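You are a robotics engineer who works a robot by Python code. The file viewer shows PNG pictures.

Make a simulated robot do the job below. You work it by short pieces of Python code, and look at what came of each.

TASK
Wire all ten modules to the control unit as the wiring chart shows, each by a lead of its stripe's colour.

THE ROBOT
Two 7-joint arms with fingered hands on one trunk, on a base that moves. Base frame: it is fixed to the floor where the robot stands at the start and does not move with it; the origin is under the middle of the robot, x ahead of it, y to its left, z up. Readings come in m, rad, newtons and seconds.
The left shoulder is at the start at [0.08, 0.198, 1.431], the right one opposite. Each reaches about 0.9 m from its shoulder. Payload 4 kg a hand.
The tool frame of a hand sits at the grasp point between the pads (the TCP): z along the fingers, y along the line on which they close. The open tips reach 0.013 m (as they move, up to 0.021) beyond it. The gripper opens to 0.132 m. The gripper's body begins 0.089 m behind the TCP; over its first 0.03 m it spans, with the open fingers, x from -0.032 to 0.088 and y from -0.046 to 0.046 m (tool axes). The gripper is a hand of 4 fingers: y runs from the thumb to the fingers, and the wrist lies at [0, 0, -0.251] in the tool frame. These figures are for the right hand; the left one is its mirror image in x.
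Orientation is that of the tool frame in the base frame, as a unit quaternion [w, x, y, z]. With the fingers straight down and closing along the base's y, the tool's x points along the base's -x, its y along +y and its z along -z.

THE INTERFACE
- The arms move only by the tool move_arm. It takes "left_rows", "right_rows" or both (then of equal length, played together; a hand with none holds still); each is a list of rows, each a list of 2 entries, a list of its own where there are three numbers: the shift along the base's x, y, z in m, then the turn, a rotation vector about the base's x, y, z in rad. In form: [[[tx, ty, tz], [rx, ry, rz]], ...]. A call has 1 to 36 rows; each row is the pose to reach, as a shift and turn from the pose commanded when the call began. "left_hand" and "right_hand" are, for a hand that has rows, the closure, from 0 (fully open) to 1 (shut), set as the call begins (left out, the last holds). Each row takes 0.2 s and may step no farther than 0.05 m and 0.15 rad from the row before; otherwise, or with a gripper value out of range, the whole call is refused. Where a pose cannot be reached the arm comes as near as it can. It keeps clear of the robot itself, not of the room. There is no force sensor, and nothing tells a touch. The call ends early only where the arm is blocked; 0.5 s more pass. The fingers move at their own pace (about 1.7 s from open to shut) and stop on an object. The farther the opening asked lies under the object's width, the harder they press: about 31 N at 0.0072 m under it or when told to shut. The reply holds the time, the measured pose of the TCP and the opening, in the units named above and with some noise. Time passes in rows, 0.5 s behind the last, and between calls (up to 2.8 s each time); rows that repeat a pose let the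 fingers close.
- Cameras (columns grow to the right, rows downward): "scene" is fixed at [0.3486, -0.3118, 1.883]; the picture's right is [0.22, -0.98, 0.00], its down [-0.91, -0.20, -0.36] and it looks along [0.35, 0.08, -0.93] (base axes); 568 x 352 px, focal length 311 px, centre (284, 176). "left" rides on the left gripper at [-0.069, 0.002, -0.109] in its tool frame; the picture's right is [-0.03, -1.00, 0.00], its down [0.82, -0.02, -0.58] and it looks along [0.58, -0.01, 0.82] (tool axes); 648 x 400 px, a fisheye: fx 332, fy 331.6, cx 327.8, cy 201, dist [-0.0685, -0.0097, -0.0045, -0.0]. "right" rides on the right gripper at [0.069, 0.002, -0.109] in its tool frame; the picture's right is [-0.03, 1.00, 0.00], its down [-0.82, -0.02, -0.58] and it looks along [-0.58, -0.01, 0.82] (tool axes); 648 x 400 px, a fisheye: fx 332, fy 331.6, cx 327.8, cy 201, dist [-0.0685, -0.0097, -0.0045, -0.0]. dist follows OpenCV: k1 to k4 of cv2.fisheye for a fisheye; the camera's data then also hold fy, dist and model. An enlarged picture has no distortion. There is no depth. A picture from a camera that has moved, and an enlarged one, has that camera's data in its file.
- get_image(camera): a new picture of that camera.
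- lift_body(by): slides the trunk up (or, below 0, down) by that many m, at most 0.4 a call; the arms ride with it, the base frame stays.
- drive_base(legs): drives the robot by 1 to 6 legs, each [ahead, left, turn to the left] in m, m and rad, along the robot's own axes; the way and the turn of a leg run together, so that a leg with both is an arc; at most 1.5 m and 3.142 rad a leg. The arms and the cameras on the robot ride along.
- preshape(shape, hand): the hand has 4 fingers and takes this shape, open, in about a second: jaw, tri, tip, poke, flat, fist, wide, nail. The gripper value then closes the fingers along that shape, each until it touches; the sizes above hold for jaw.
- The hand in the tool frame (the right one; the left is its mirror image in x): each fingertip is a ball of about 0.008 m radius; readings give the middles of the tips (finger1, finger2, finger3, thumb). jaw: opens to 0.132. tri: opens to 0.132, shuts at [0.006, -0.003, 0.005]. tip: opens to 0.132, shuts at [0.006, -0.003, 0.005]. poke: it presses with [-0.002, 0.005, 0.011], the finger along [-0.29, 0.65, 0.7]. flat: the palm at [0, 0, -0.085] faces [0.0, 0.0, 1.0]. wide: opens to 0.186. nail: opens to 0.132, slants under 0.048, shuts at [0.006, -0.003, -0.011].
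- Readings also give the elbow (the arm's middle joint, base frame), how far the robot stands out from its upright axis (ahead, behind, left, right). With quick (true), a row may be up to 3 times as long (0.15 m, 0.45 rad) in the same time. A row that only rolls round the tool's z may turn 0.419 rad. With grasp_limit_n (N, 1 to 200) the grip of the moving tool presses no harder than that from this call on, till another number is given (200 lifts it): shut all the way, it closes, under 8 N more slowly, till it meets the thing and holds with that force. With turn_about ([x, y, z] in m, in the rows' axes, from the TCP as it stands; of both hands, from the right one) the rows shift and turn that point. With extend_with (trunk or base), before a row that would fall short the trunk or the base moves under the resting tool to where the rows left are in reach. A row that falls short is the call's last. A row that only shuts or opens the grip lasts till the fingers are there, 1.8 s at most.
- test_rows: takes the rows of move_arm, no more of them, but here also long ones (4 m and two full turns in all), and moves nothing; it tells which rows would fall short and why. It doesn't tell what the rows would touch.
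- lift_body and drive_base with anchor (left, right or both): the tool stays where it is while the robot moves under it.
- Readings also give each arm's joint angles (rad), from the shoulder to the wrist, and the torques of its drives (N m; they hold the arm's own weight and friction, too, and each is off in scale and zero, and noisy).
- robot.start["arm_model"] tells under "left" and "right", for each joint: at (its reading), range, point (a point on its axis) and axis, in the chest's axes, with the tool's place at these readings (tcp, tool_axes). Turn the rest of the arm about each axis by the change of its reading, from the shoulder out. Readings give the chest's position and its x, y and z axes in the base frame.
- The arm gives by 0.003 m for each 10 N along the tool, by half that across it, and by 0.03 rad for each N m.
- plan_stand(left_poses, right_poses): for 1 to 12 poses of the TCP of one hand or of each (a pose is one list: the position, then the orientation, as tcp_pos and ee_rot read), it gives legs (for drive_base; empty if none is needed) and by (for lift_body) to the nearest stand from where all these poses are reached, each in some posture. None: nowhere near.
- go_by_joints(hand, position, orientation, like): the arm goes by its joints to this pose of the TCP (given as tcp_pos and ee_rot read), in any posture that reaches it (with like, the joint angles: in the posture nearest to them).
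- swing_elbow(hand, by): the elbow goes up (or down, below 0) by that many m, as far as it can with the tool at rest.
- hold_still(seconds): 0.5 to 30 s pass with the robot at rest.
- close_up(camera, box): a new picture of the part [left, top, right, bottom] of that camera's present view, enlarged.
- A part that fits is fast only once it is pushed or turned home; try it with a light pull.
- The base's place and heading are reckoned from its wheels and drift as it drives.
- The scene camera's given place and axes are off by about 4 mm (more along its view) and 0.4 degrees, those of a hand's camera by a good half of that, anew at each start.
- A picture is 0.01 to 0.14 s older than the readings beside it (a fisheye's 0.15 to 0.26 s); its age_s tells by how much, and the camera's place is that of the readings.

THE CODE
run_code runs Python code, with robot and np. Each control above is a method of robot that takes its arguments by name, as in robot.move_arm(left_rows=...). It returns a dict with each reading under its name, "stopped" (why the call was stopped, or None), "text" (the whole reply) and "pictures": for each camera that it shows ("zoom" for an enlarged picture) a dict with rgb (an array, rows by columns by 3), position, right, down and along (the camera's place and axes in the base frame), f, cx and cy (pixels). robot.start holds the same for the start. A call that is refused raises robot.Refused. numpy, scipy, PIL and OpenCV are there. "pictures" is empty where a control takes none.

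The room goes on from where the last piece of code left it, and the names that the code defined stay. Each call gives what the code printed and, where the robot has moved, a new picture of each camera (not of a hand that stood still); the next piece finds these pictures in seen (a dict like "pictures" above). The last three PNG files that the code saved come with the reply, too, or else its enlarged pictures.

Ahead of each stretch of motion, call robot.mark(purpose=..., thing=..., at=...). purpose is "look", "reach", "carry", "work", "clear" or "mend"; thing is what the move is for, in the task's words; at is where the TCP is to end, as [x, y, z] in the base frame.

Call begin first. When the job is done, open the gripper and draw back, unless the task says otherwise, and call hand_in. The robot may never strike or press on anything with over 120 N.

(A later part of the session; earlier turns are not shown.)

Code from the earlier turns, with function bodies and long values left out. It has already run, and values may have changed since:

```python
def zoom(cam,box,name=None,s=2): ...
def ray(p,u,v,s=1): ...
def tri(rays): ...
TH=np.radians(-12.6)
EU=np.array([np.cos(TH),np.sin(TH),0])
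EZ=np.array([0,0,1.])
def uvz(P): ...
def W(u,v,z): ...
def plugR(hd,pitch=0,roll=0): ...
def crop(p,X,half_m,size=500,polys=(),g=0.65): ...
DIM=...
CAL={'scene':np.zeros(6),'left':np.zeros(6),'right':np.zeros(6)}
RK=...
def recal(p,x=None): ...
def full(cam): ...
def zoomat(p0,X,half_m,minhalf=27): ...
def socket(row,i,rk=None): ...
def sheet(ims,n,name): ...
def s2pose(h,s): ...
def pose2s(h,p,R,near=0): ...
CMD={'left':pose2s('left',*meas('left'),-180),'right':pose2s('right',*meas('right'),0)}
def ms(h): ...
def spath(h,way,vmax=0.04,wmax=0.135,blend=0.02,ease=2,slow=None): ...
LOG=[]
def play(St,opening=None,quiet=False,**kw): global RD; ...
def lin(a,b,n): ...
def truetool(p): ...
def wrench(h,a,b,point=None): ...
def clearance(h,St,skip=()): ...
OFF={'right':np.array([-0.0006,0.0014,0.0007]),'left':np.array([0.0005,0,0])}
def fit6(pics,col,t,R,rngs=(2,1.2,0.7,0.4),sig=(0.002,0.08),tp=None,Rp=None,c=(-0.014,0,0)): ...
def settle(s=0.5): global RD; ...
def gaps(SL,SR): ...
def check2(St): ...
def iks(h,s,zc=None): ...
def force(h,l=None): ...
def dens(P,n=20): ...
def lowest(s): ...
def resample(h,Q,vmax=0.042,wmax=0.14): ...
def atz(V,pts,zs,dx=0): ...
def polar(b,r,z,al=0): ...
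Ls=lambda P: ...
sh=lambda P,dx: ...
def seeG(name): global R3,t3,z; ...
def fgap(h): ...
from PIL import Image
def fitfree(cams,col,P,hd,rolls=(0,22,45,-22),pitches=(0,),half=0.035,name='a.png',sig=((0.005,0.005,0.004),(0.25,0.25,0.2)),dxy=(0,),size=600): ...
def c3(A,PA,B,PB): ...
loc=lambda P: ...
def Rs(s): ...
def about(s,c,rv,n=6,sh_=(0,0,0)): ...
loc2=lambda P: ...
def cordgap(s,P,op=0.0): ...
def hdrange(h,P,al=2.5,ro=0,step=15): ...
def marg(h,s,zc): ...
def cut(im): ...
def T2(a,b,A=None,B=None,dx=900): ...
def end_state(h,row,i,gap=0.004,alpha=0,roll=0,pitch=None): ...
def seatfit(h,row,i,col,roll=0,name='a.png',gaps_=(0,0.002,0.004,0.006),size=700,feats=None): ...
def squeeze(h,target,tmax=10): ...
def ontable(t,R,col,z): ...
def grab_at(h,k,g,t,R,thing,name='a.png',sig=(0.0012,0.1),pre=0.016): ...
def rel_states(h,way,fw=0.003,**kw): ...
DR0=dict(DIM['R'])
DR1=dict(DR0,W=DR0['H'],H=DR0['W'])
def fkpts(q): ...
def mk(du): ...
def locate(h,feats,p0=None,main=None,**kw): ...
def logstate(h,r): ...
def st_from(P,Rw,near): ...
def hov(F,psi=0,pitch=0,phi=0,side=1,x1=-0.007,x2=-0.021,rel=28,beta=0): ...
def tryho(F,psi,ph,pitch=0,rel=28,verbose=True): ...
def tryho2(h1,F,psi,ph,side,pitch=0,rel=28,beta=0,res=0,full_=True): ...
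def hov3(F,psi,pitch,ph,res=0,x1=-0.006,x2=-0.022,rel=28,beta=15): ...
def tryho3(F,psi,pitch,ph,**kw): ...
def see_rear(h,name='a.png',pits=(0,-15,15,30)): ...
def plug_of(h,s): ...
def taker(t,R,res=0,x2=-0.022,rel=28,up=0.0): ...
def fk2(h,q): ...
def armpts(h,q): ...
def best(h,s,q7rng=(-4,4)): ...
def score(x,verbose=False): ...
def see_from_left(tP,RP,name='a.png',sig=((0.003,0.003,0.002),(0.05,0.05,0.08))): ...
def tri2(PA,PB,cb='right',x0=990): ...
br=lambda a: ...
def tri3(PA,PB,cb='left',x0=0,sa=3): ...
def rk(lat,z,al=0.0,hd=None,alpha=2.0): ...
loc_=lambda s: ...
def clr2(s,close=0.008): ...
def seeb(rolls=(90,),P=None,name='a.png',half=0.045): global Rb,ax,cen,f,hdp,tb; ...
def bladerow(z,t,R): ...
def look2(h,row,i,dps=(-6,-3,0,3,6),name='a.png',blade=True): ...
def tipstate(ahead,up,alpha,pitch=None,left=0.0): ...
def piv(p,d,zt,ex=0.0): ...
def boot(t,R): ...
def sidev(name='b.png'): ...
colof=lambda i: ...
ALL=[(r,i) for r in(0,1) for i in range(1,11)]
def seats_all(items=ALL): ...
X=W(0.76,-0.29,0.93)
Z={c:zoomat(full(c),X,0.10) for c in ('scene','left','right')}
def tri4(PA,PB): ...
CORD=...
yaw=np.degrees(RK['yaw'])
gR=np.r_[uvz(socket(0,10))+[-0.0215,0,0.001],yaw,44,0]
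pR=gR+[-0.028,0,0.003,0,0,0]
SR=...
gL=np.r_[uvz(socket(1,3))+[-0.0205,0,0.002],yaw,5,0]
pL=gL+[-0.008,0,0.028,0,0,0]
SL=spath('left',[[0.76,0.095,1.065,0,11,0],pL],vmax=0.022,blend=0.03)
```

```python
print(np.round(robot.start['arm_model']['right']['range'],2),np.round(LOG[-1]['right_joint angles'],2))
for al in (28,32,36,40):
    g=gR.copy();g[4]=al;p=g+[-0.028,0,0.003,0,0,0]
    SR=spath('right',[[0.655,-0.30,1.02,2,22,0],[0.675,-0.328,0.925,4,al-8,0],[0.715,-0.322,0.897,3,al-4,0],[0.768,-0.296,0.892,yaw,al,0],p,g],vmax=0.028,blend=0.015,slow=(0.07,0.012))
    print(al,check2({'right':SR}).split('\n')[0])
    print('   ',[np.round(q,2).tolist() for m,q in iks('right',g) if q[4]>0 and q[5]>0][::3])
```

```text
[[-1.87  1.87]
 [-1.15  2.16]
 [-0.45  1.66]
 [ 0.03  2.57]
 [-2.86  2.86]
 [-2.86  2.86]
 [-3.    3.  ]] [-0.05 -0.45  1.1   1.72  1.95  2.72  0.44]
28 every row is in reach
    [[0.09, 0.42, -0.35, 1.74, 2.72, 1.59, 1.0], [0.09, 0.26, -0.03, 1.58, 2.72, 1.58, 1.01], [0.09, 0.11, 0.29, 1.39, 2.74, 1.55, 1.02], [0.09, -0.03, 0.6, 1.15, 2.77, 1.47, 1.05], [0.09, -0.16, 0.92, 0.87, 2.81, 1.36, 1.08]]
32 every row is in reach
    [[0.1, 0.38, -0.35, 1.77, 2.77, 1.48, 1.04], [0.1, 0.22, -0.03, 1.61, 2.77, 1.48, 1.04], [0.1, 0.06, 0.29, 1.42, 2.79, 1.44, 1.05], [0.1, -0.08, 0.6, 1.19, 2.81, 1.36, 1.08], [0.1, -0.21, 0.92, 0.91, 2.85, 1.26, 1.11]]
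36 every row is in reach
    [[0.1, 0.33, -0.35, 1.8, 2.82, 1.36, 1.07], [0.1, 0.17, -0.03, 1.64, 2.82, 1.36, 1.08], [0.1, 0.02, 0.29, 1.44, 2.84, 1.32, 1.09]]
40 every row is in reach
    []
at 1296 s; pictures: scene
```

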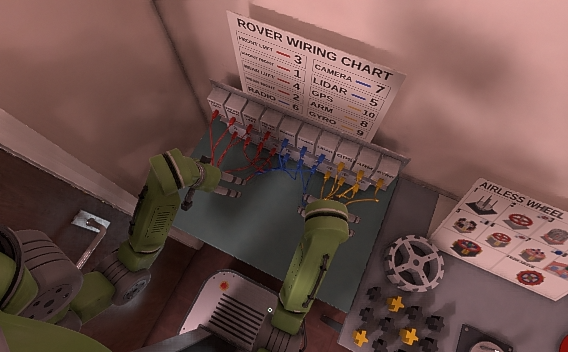

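```python
gR[4]=34;pR=gR+[-0.030,0,0.003,0,0,0]
SR=spath('right',[[0.652,-0.30,1.02,2,23,0],[0.668,-0.328,0.925,4,28,0],[0.715,-0.322,0.897,3,31,0],[0.768,-0.295,0.892,yaw,34,0],pR],vmax=0.028,blend=0.015,slow=(0.07,0.012))
print(check2({'left':SL,'right':SR}).split('\n')[0],clearance('right',SR,skip={(0,10)}),clearance('left',SL))
Fa=force('right')
robot.mark(purpose='mend',thing='port 10 and REAR LEFT plugs, not quite home',at=[round(float(x),4) for x in s2pose('right',gR)[0]])
play({'right':SR,'left':SL},{'right':0.0225,'left':0.0225});settle();print(Fa,force('right'),force('left'))
tR,RR_,zR,imR=seatfit('right',0,10,'Y',name=None,gaps_=(0.001,0.003))
print('right hand',(pose2s('right',*truetool(zR),0)-CMD['right']).round(4))
DIM['R']=DR1;tL,RL_,zL,imL=seatfit('left',1,3,'R',name=None,gaps_=(0.001,0.003));DIM['R']=DR0
print('left hand',(pose2s('left',*truetool(zL),0)-CMD['left']).round(4))
sheet([imR,imL],2,'a.png')
Image.fromarray(br(full('right')['rgb'])).resize((1296,800)).save('b.png')
z=zoomat(full('left'),W(0.76,-0.27,0.93),0.1)
if z is not None: Image.fromarray(br(z['rgb'])).resize((800,800)).save('c.png')
```

```text
every row is in reach (0.0159, (0, 9), 15, 1) (0.0178, (1, 3), 10, 0)
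right t=1299.9 [ 0.7897 -0.2931  0.8887] [ 0.2 33.8 -0.2] err mm [-1.3 -1.7 -0.8] deg [-0.  -0.2 -0.2] w=23.0 q [ 0.1  -0.04  0.25  1.6   2.79  1.44  1.05]
left t=1299.9 [0.8149 0.0996 1.0205] [ 0.2  5.1 -0.1] err mm [ 0.6 -0.9 -0. ] deg [-0.   0.1 -0.1] w=21.5 q [-0.08  0.32  0.75  0.95  2.14  2.51  0.66]
[-2.1 -0.1  1.9] [-0.8 -0.1 -1.8] [ 0.3  0.1 -0.8]
locate [-0.3  0.4 -0.2] +- [0.47 0.42 0.5 ] [1.5 0.5 0.7] s0.10:20/0.1 s1.6:28/0.1 s0.6:24/0.2 s0.5:20/0.1
seat 0 10 face (ahead,left,up) mm [-4.45 -0.33 -0.15] ypr [ 0.6 -1.7 -0.1] n [67, 60]
right hand [ 0.0004 -0.0017  0.0008  0.0384 -0.0268 -0.179 ]
locate [ 1.  -0.1  1.2] +- [0.79 0.79 0.62] [-1.3 -1.6  1.1] s1.6:21/0.1 s0.7:17/0.3
seat 1 3 face (ahead,left,up) mm [-1.7   0.69 -0.14] ypr [-0.6 -0.1  0.4] n [57, 57]
left hand [ 0.0003  0.0008  0.0001  0.0005  0.1131 -0.0971]
at 1300 s; pictures: scene, right, left, a.png, b.png, c.png
```

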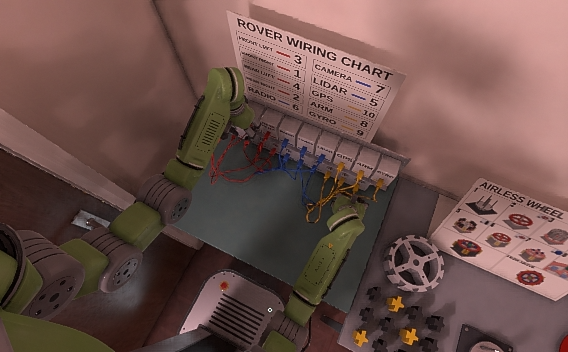

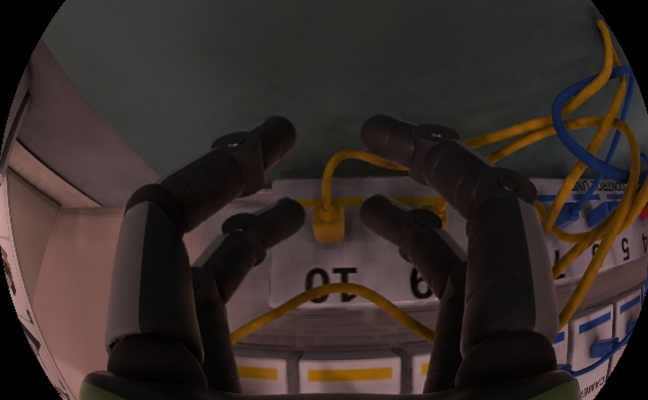

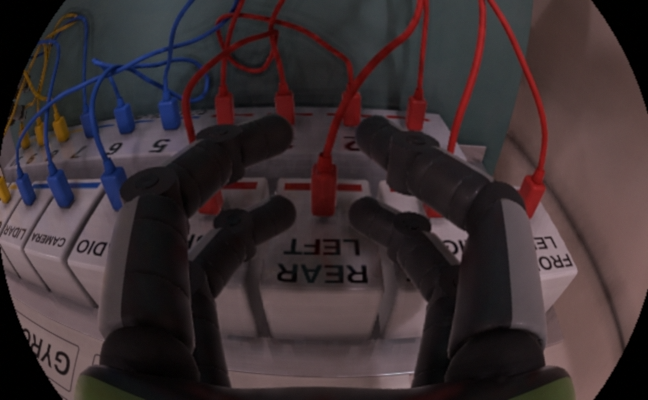

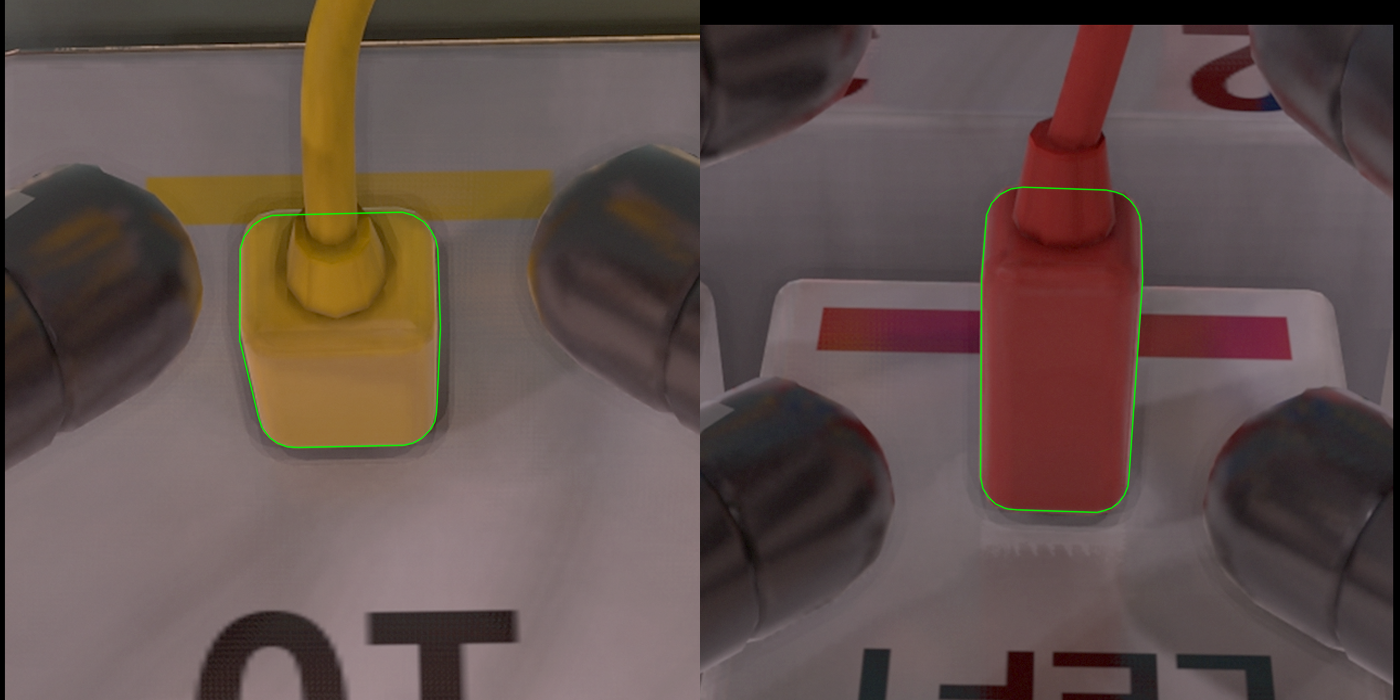

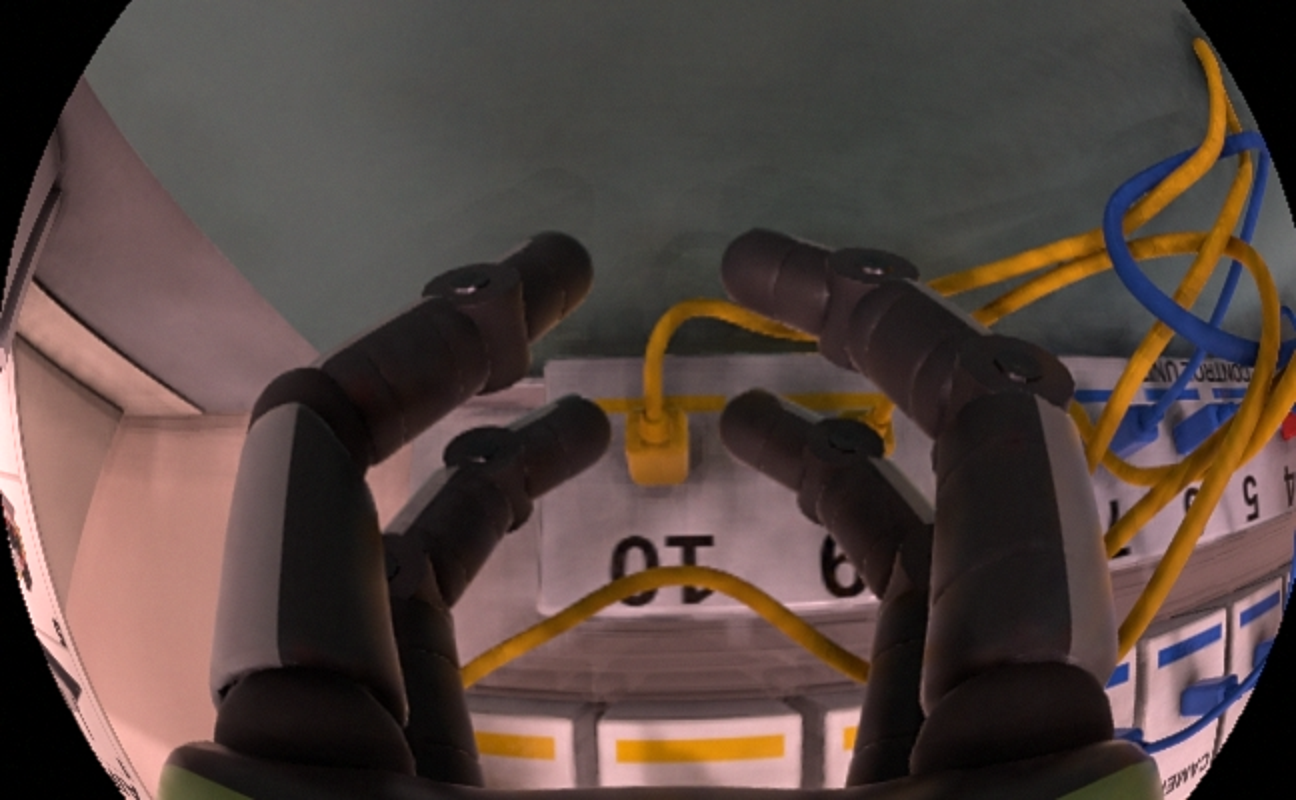

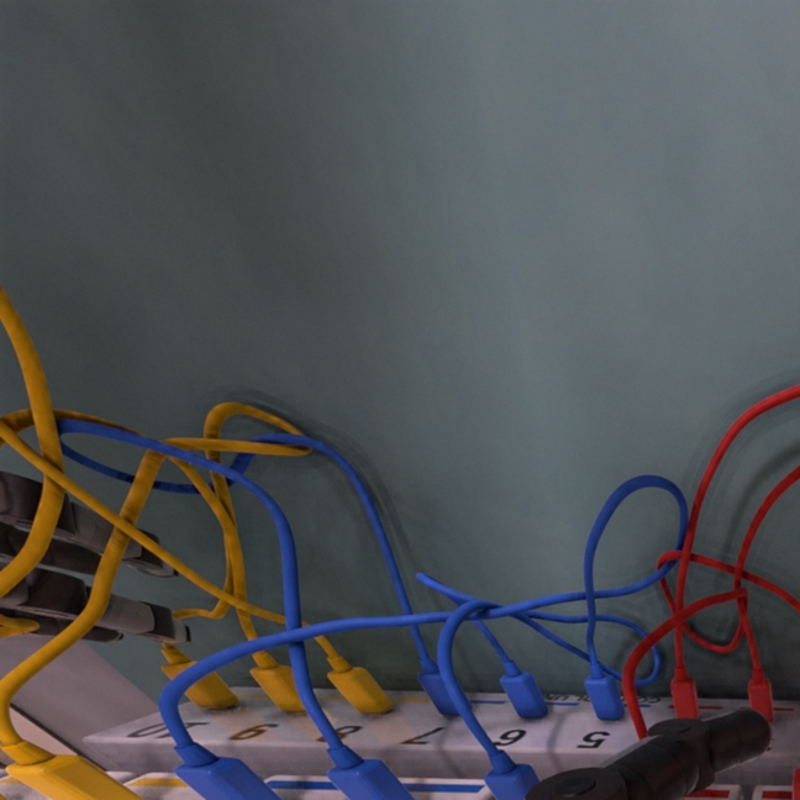

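```python
gR=np.array([0.8200,-0.2926,0.8856,yaw,34,0.2]);gL=np.array([0.8215,0.1006,0.9922,yaw-0.3,5,0])
SR=np.array(lin(CMD['right'],gR+[-0.008,0,0.001,0,0,0],3)+lin(gR+[-0.008,0,0.001,0,0,0],gR,2));SL=np.array(lin(CMD['left'],gL+[0,0,0.008,0,0,0],3)+lin(gL+[0,0,0.008,0,0,0],gL,2))
b=LOG[-1];play({'right':SR,'left':SL});F={h:wrench(h,b,LOG[-1])[0].round(1) for h in('left','right')};print(F)
if max(np.abs(f_).max() for f_ in F.values())<6:
    BS=LOG[-1]
    play({'right':[gR]*3,'left':[gL]*3},{'right':0.0085,'left':0.0056},quiet=True)
    print({h:(fgap(h),wrench(h,BS,LOG[-1])[0].round(1)) for h in('left','right')})
ims=[]
for h,k in(('right',(0,10)),('left',(1,3))):
    X=socket(*k)-0.022*EU;ims.append(br(crop(zoomat(full(h),X,0.04),X,0.04,800,[])))
sheet(ims,2,'a.png')
```

```text
right t=1301.8 [ 0.8193 -0.2951  0.887 ] [ 0.2 33.8 -0.2] err mm [-0.7 -2.5  1.4] deg [-0.  -0.2 -0.4] w=22.6 q [0.1  0.06 0.23 1.49 2.8  1.4  1.06]
left t=1301.8 [0.8218 0.0997 0.9911] [ 0.2  5.1 -0.1] err mm [ 0.3 -0.9 -1.1] deg [ 0.3  0.1 -0.1] w=21.5 q [-0.08  0.36  0.64  0.96  2.23  2.39  0.75]
{'left': array([-1.3,  0.2,  1.5]), 'right': array([-0.4, -0.3,  1.7])}
{'left': ((np.float64(24.2), np.float64(17.4)), array([ 0.2, -0.4,  0.4])), 'right': ((np.float64(29.6), np.float64(24.1)), array([ 1.6,  0. , -1.5]))}
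at 1304 s; pictures: scene, right, left, a.png
```

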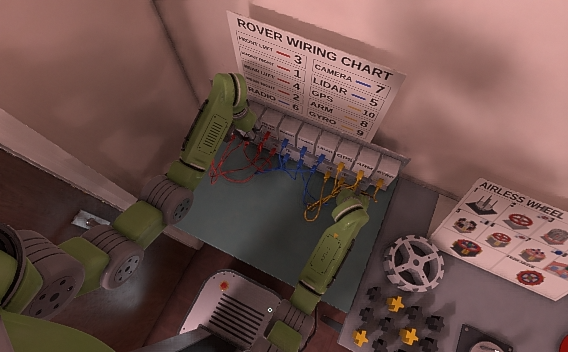

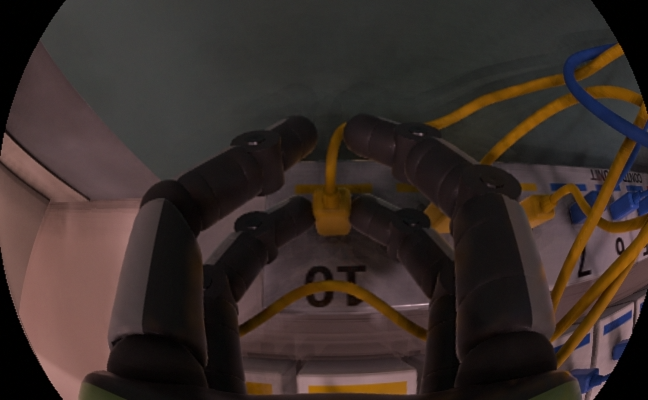

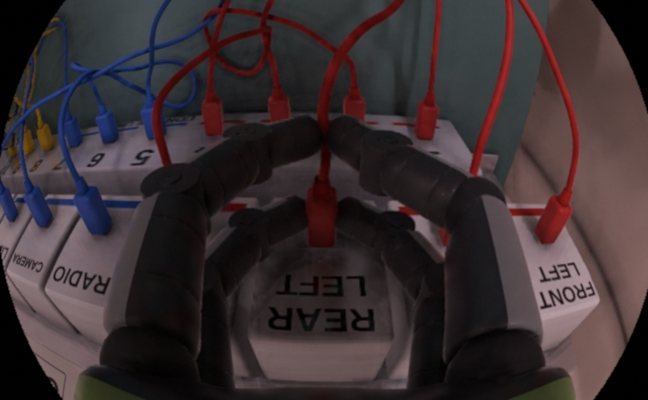

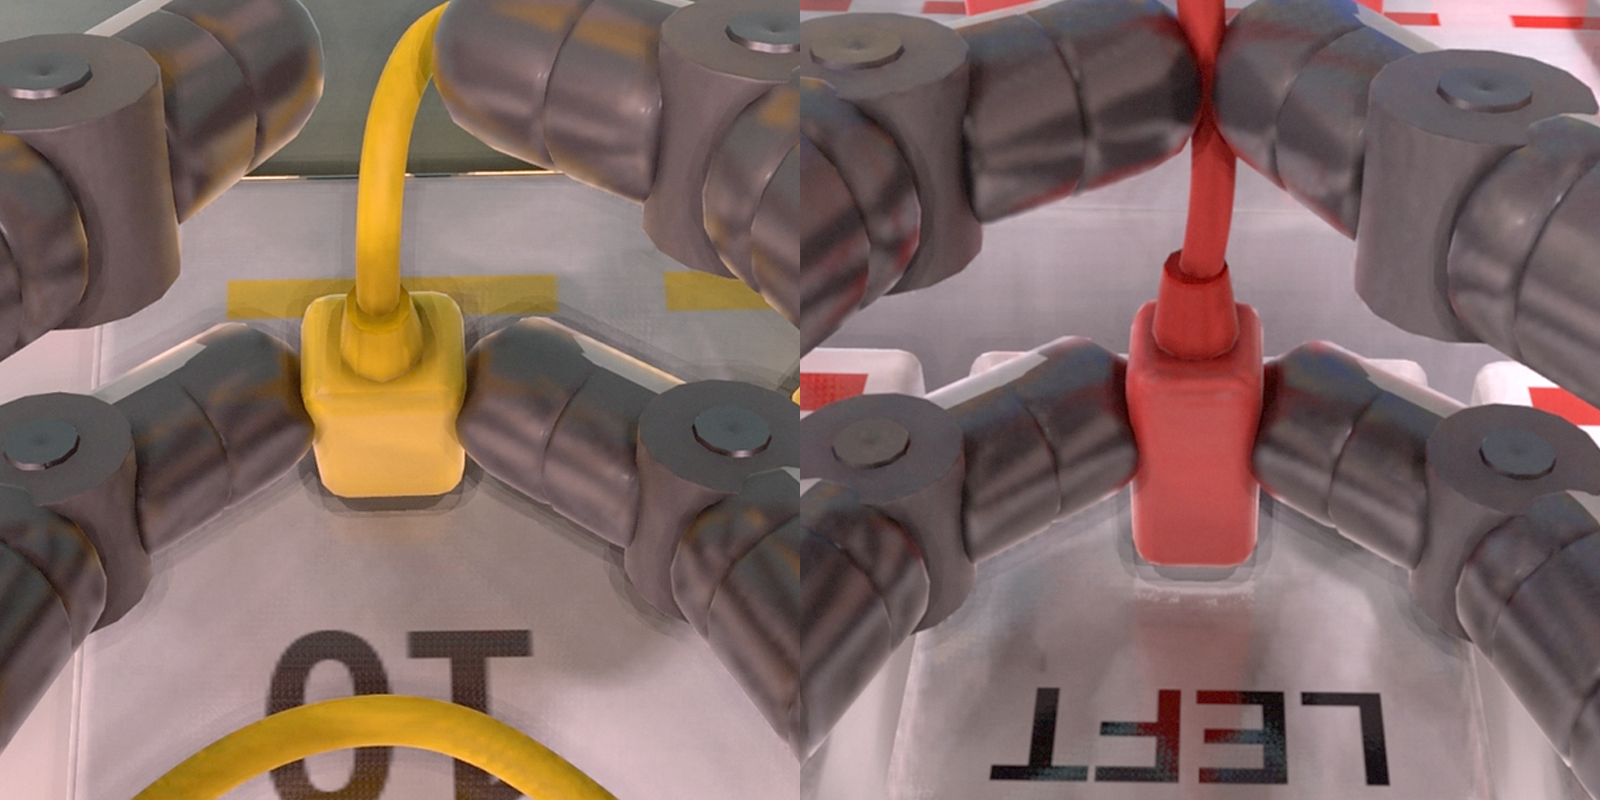

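```python
def gapnow(h,k,col,P=None):
    """gap of a plug from the scene camera and from hand camera h"""
    ps=full('scene');xs,_=locate('scene',ALL,ps,sig=(0.001,0.001),verbose=False);t=socket(*k);R=plugR(TH+RK['yaw'])
    DIM['R']=DR1 if k in((1,3),(1,1)) else DR0
    z=zoomat(ps,t-0.012*EU,0.028);recal(z,CAL['scene']+xs)
    o=max([fit6([z],col,t-g*EU,R,(1.5,1,0.7,0.4),((0.003,0.001,0.00025),(0.04,0.03,0.04)),c=(0.003,0,0)) for g in(0,0.001,0.002)],key=lambda o:o[2]-5*o[3]);DIM['R']=DR0
    print(k,'scene gap %.2f n %d'%(-uvz(o[0]-t)[0]*1000,o[2]))
    p0=full(h);zz=zoomat(p0,t-0.008*EU+0.008*EZ,0.025)
    return [br(crop(z,t-0.008*EU,0.02,480,[])),br(crop(zz,t-0.008*EU+0.008*EZ,0.025,480,[]))]
A0=gapnow('right',(0,10),'Y')+gapnow('left',(1,3),'R')
robot.mark(purpose='work',thing='press port 10 and REAR LEFT plugs home',at=[round(float(x),4) for x in s2pose('right',gR+[0.002,0,0,0,0,0])[0]])
play({'right':[gR]*3},{'right':0.0035},quiet=True);print(fgap('right'),fgap('left'))
if fgap('right')[0]>27: squeeze('right',27,3)
play({'right':lin(gR,gR+[0.008,0,0.0005,0,0,0],3),'left':lin(gL,gL+[0.007,0,0.0003,0,0,0],3)})
print({h:(fgap(h),wrench(h,BS,LOG[-1])[0].round(1)) for h in('left','right')})
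A1=gapnow('right',(0,10),'Y')+gapnow('left',(1,3),'R')
sheet(A0+A1,4,'a.png')
```

```text
(0, 10) scene gap -0.72 n 31
(1, 3) scene gap -0.00 n 0
(np.float64(26.3), np.float64(12.6)) (np.float64(25.3), np.float64(17.8))
right t=1306.0 [ 0.8222 -0.294   0.8854] [ 0.1 33.7 -0.3] err mm [-5.8 -1.4 -0.7] deg [-0.1 -0.3 -0.5] w=7.1 q [0.1  0.08 0.22 1.47 2.8  1.4  1.07]
left t=1306.0 [0.827  0.0993 0.9918] [ 0.2  5.  -0.3] err mm [-1.5 -1.3 -0.7] deg [ 0.3 -0.  -0.3] w=4.9 q [-0.08  0.4   0.6   0.94  2.26  2.36  0.77]
{'left': ((np.float64(26.4), np.float64(20.1)), array([ 4.5, -0.4, -0.7])), 'right': ((np.float64(26.3), np.float64(12.6)), array([12.6,  0.6, -2.1]))}
(0, 10) scene gap 1.21 n 30
(1, 3) scene gap -0.00 n 0
at 1306 s; pictures: scene, left, a.png
```

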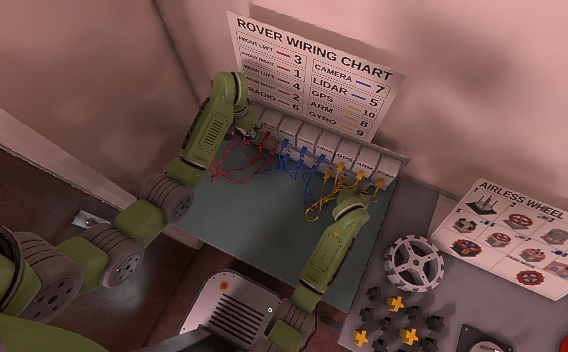

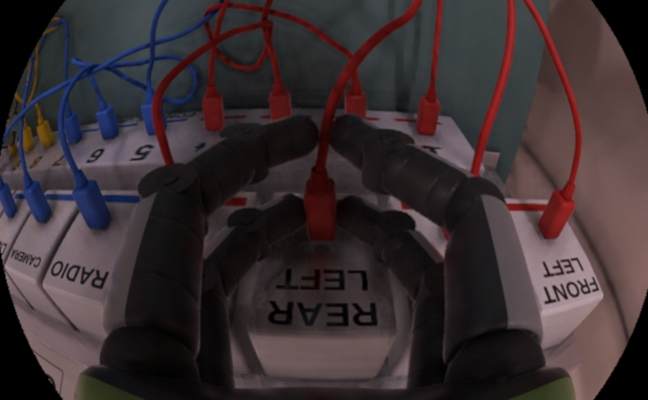

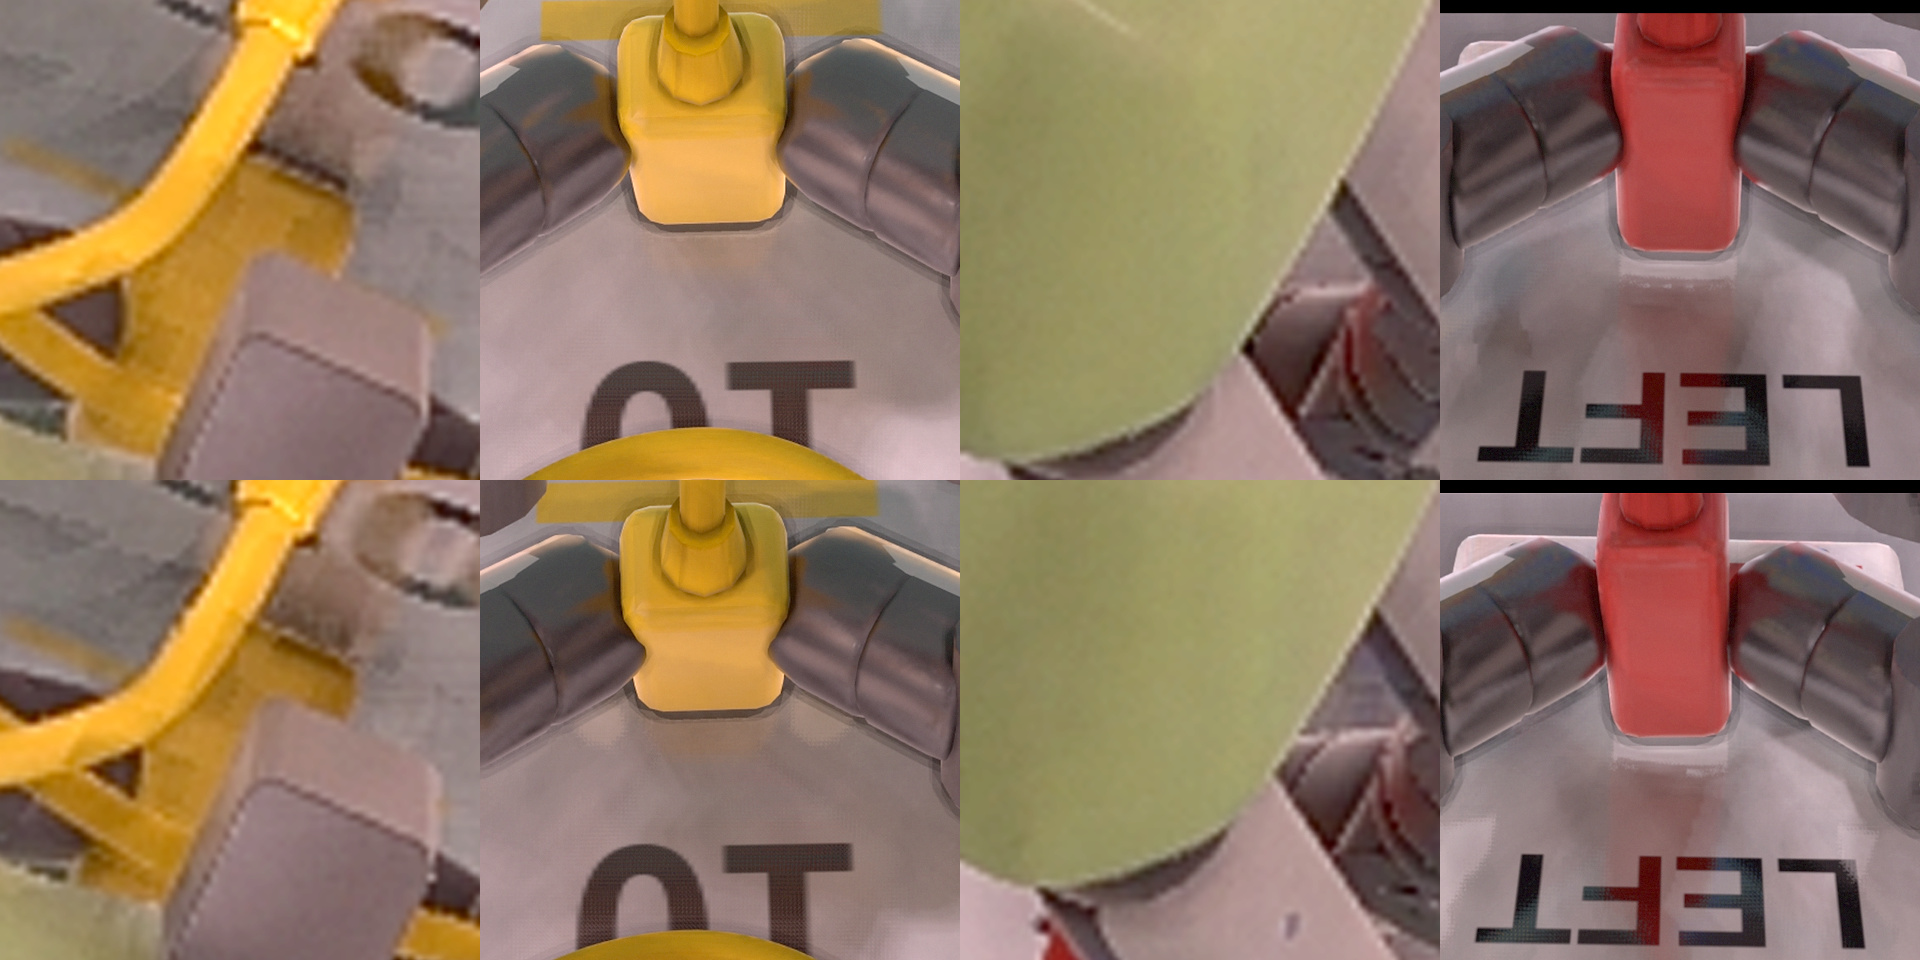

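```python
cL=CMD['left'].copy();cR=CMD['right'].copy()
play({'left':[cL]*3},{'left':0.0},quiet=True);print(fgap('left'),LOG[-1]['left_width'])
if fgap('left')[0]>23.5: settle(1.5);print(fgap('left'),LOG[-1]['left_width'])
play({'left':lin(cL,cL+[0.005,0,0.0003,0,1,0],3),'right':lin(cR,cR+[0.002,0,0.0002,0,0,0],3)})
print({h:(fgap(h),wrench(h,BS,LOG[-1])[0].round(1)) for h in('left','right')})
A2=gapnow('right',(0,10),'Y')+gapnow('left',(1,3),'R')
sheet(A1+A2,4,'a.png')
```

```text
(np.float64(21.4), np.float64(9.0)) 0.0026
left t=1307.9 [0.8286 0.1003 0.9917] [ 0.3  5.6 -0.3] err mm [-4.9 -0.3 -1.1] deg [ 0.4 -0.4 -0.3] w=2.6 q [-0.08  0.41  0.59  0.94  2.27  2.34  0.78]
right t=1307.9 [ 0.8226 -0.2937  0.8859] [ 0.1 33.7 -0.3] err mm [-7.4 -1.1 -0.4] deg [-0.1 -0.3 -0.5] w=7.0 q [0.1  0.08 0.22 1.46 2.8  1.4  1.07]
{'left': ((np.float64(21.4), np.float64(9.0)), array([10.4, -1.5,  1.8])), 'right': ((np.float64(25.5), np.float64(12.6)), array([14.8,  1.3, -2.2]))}
(0, 10) scene gap 1.07 n 30
(1, 3) scene gap -0.00 n 0
at 1308 s; pictures: scene, a.png
```

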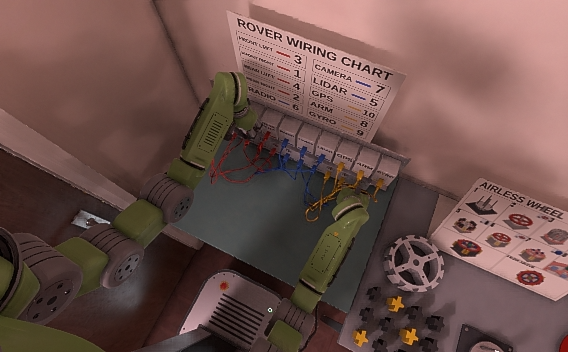

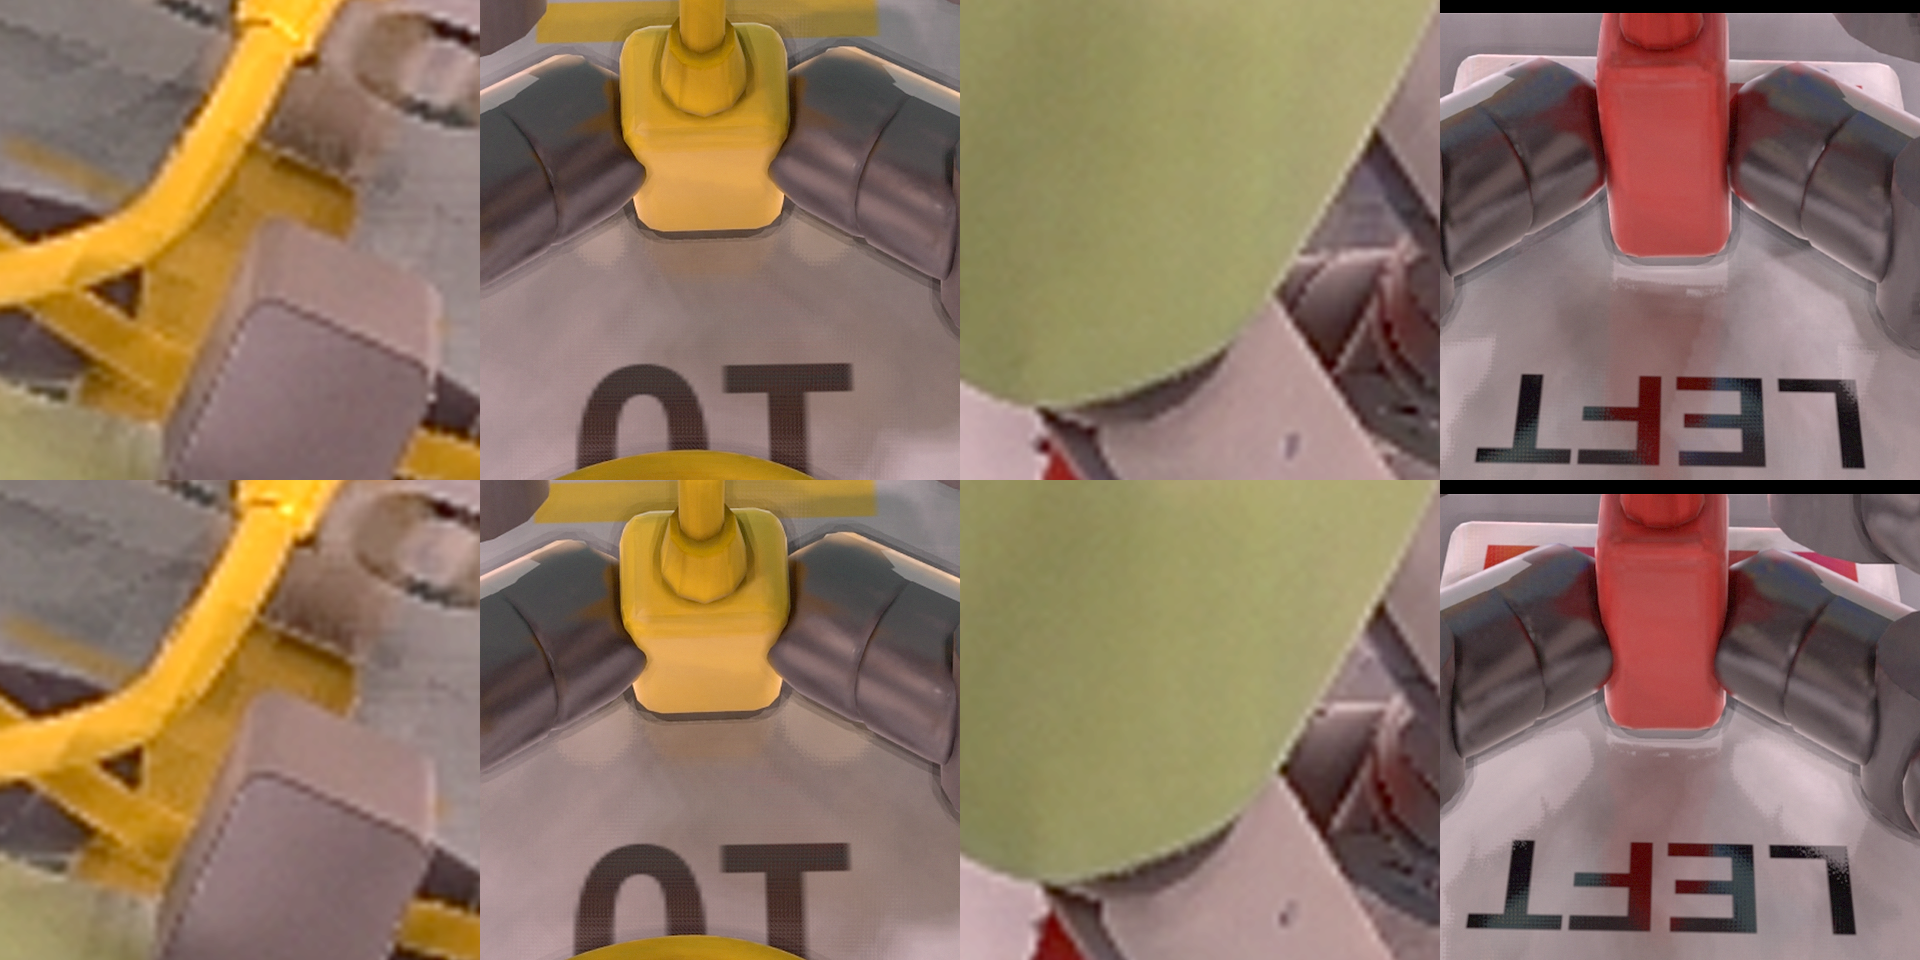

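```python
cL=CMD['left'].copy();cR=CMD['right'].copy()
play({'left':lin(cL,cL+[0.002,0,0,0,0,0],2)});print(wrench('left',BS,LOG[-1])[0].round(1))
A3=gapnow('left',(1,3),'R')[1:]
cL=CMD['left'].copy();lagL=cL[0]-ms('left')[0]+0.0003;lagR=cR[0]-ms('right')[0]-0.0007;print(lagL,lagR)
play({'left':lin(cL,cL+[-(lagL+0.0018),0,-0.0005,0,0,0],3),'right':lin(cR,cR+[-(lagR+0.0022),0,-0.0005,0,0,0],3)})
print({h:(fgap(h),wrench(h,BS,LOG[-1])[0].round(1)) for h in('left','right')})
A4=gapnow('right',(0,10),'Y')+gapnow('left',(1,3),'R')
sheet([A2[0],A2[1],A2[3],A3[0],A4[0],A4[1],A4[3],A4[3]],4,'a.png')
```

```text
left t=1308.6 [0.829  0.1004 0.9912] [ 0.3  5.6 -0.3] err mm [-6.5 -0.2 -1.6] deg [ 0.4 -0.4 -0.3] w=2.9 q [-0.08  0.42  0.58  0.94  2.27  2.34  0.79]
[14.7 -1.3  0.6]
(1, 3) scene gap -0.00 n 0
0.0068461866397572565 0.007272915118679369
left t=1309.7 [0.829  0.0999 0.9913] [ 0.2  5.9 -0.2] err mm [ 2.1 -0.7 -1. ] deg [ 0.3 -0.1 -0.2] w=2.9 q [-0.08  0.37  0.62  0.97  2.26  2.36  0.77]
right t=1309.7 [ 0.8218 -0.2934  0.8855] [ 0.3 33.9 -0.2] err mm [ 1.3 -0.8 -0.3] deg [ 0.1 -0.1 -0.4] w=6.9 q [0.1  0.06 0.23 1.49 2.8  1.4  1.06]
{'left': ((np.float64(21.4), np.float64(9.0)), array([-2.5,  0.3,  1.1])), 'right': ((np.float64(26.3), np.float64(12.6)), array([-1.3,  0.4, -1.7]))}
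(0, 10) scene gap 1.08 n 29
(1, 3) scene gap -0.00 n 0
at 1310 s; pictures: scene, a.png
```

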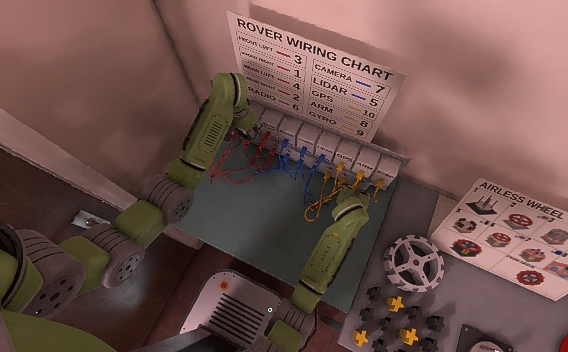

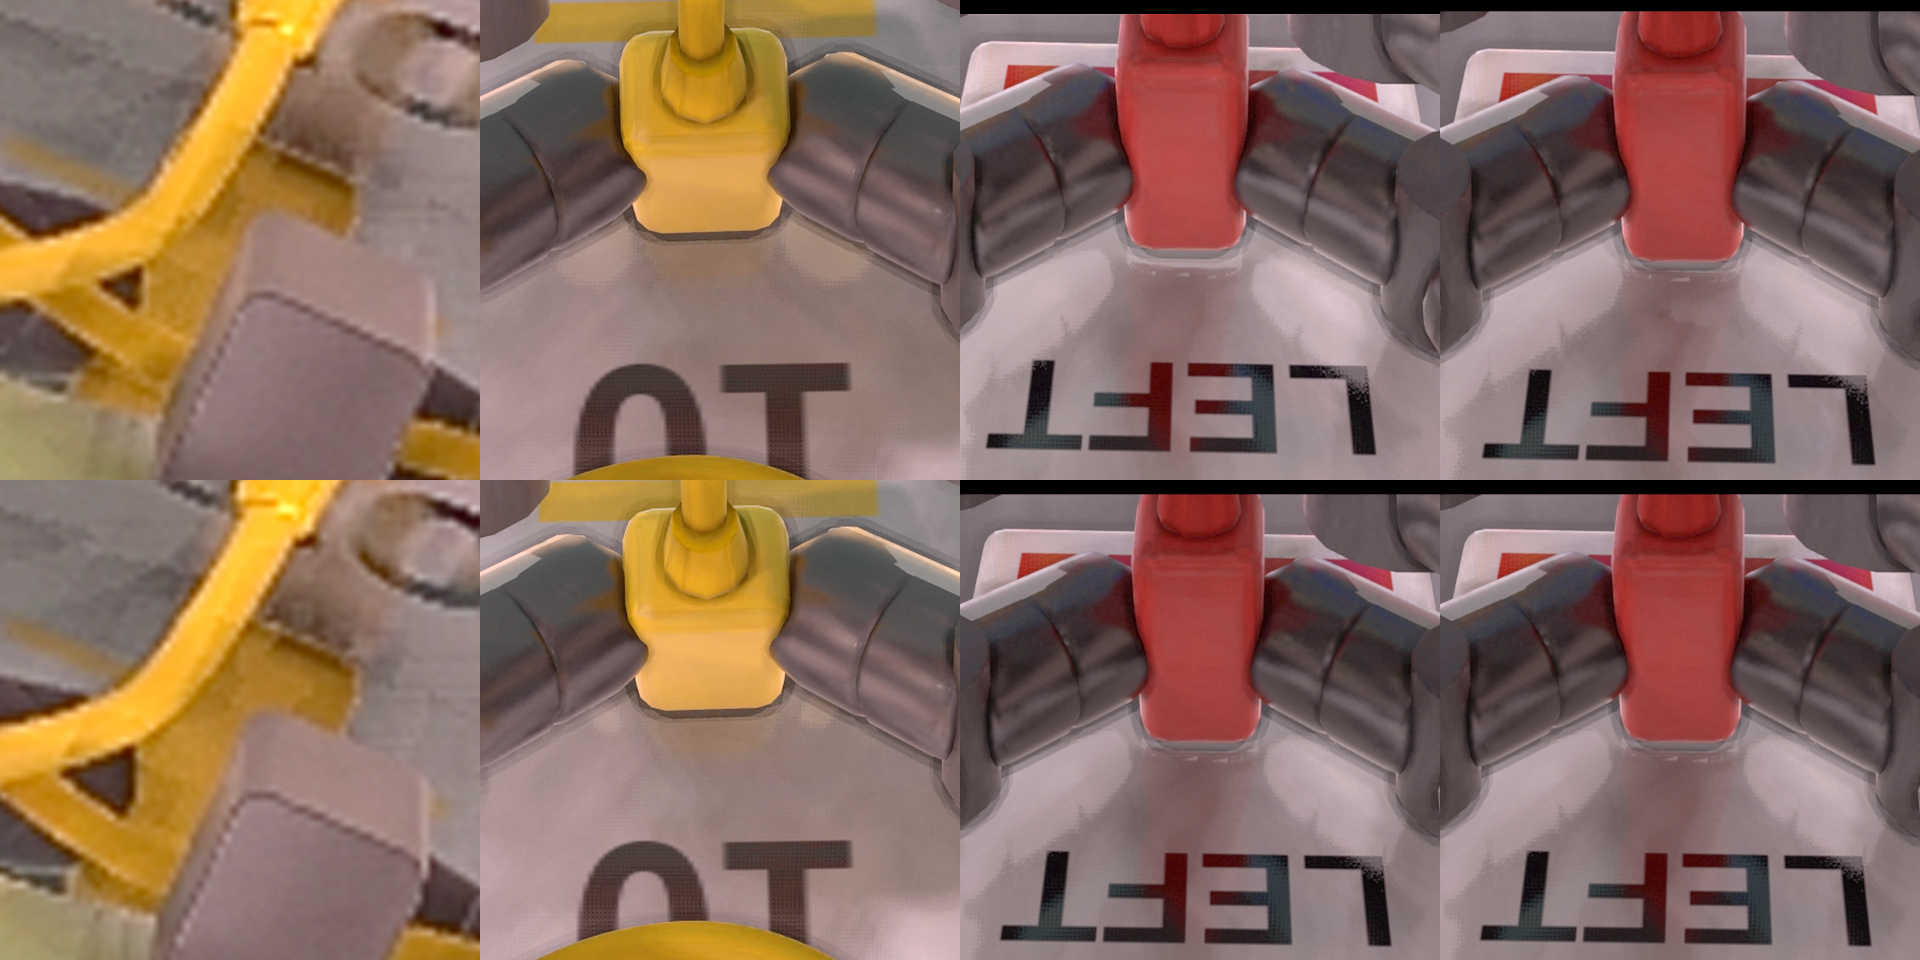

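```python
cL=CMD['left'].copy();cR=CMD['right'].copy();l1=cL+[0.002,0,0,0,0,0];r1=cR+[0.002,0,0,0,0,0]
gL2=np.r_[uvz(socket(1,2))+[-0.021,0,0.0025],yaw,4,0];pL2=gL2+[-0.006,0,0.028,0,0,0]
CMD['left']=l1;CMD['right']=r1
SL=np.r_[[l1]*3,spath('left',[l1+[-0.004,0,0.016,0,0,0],l1+[-0.014,0.012,0.036,0,0,0],pL2+[-0.003,-0.012,0.006,0,0,0],pL2],vmax=0.02,blend=0.008)]
SR=np.r_[[r1]*3,spath('right',[r1+[-0.016,0,0.013,0,0,0],[0.768,-0.296,0.901,yaw,34,0],[0.715,-0.32,0.905,3,31,0],[0.665,-0.326,0.935,4,27,0],[0.645,-0.30,1.02,2,22,0],[0.65,-0.25,1.07,0,20,0]],vmax=0.028,blend=0.012)]
CMD['left']=cL;CMD['right']=cR
print(len(SL),len(SR),check2({'left':SL,'right':SR}).split('\n')[0],clearance('left',SL,skip={(1,3)}),clearance('right',SR,skip={(0,10)}))
robot.mark(purpose='clear',thing='port 10 and REAR LEFT plugs',at=[round(float(x),4) for x in s2pose('right',SR[-1])[0]])
play({'right':SR,'left':SL},{'right':0.0225,'left':0.0225});settle()
tL,RL_,zL,imL=seatfit('left',1,2,'R',name='a.png',gaps_=(0.001,0.003))
print('left hand',(pose2s('left',*truetool(zL),0)-CMD['left']).round(4),CMD['left'].round(4),uvz(tL-0.02*RL_[:,0]).round(4))
z=zoom('scene',[270,120,420,213]);Image.fromarray(br(z['rgb'])).resize((1136,704),Image.BICUBIC).save('b.png')
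```

```text
10 17 every row is in reach (0.0051, 'rack', 2, 0) (0.0019, (0, 9), 0, 2)
right t=1314.2 [ 0.65   -0.2515  1.0693] [ 0.  19.8 -0.1] err mm [-0.  -1.5 -0.7] deg [ 0.  -0.2 -0.1] w=22.4 q [-0.01 -0.51  1.09  1.78  1.99  2.7   0.43]
left t=1314.2 [0.8151 0.1643 1.0202] [ 0.5  4.4 -0.1] err mm [ 0.4 -0.2 -0.5] deg [ 0.3  0.4 -0.1] w=22.6 q [0.05 0.33 0.76 0.92 2.15 2.52 0.54]
locate [ 1.6  0.  -0. ] +- [0.57 0.69 0.45] [-0.6 -1.8  1. ] s1.5:20/0.1 s0.1:20/0.3
seat 1 2 face (ahead,left,up) mm [-1.56 -0.04 -0.07] ypr [ 0.3  0.1 -2.3] n [83, 82]
left hand [ 0.0009  0.0007 -0.0008  0.3428  0.2729  0.015 ] [0.8147 0.1645 1.0207 0.2043 4.     0.    ] [0.8201 0.1643 0.9901]
at 1315 s; pictures: scene, right, left, a.png, b.png
```

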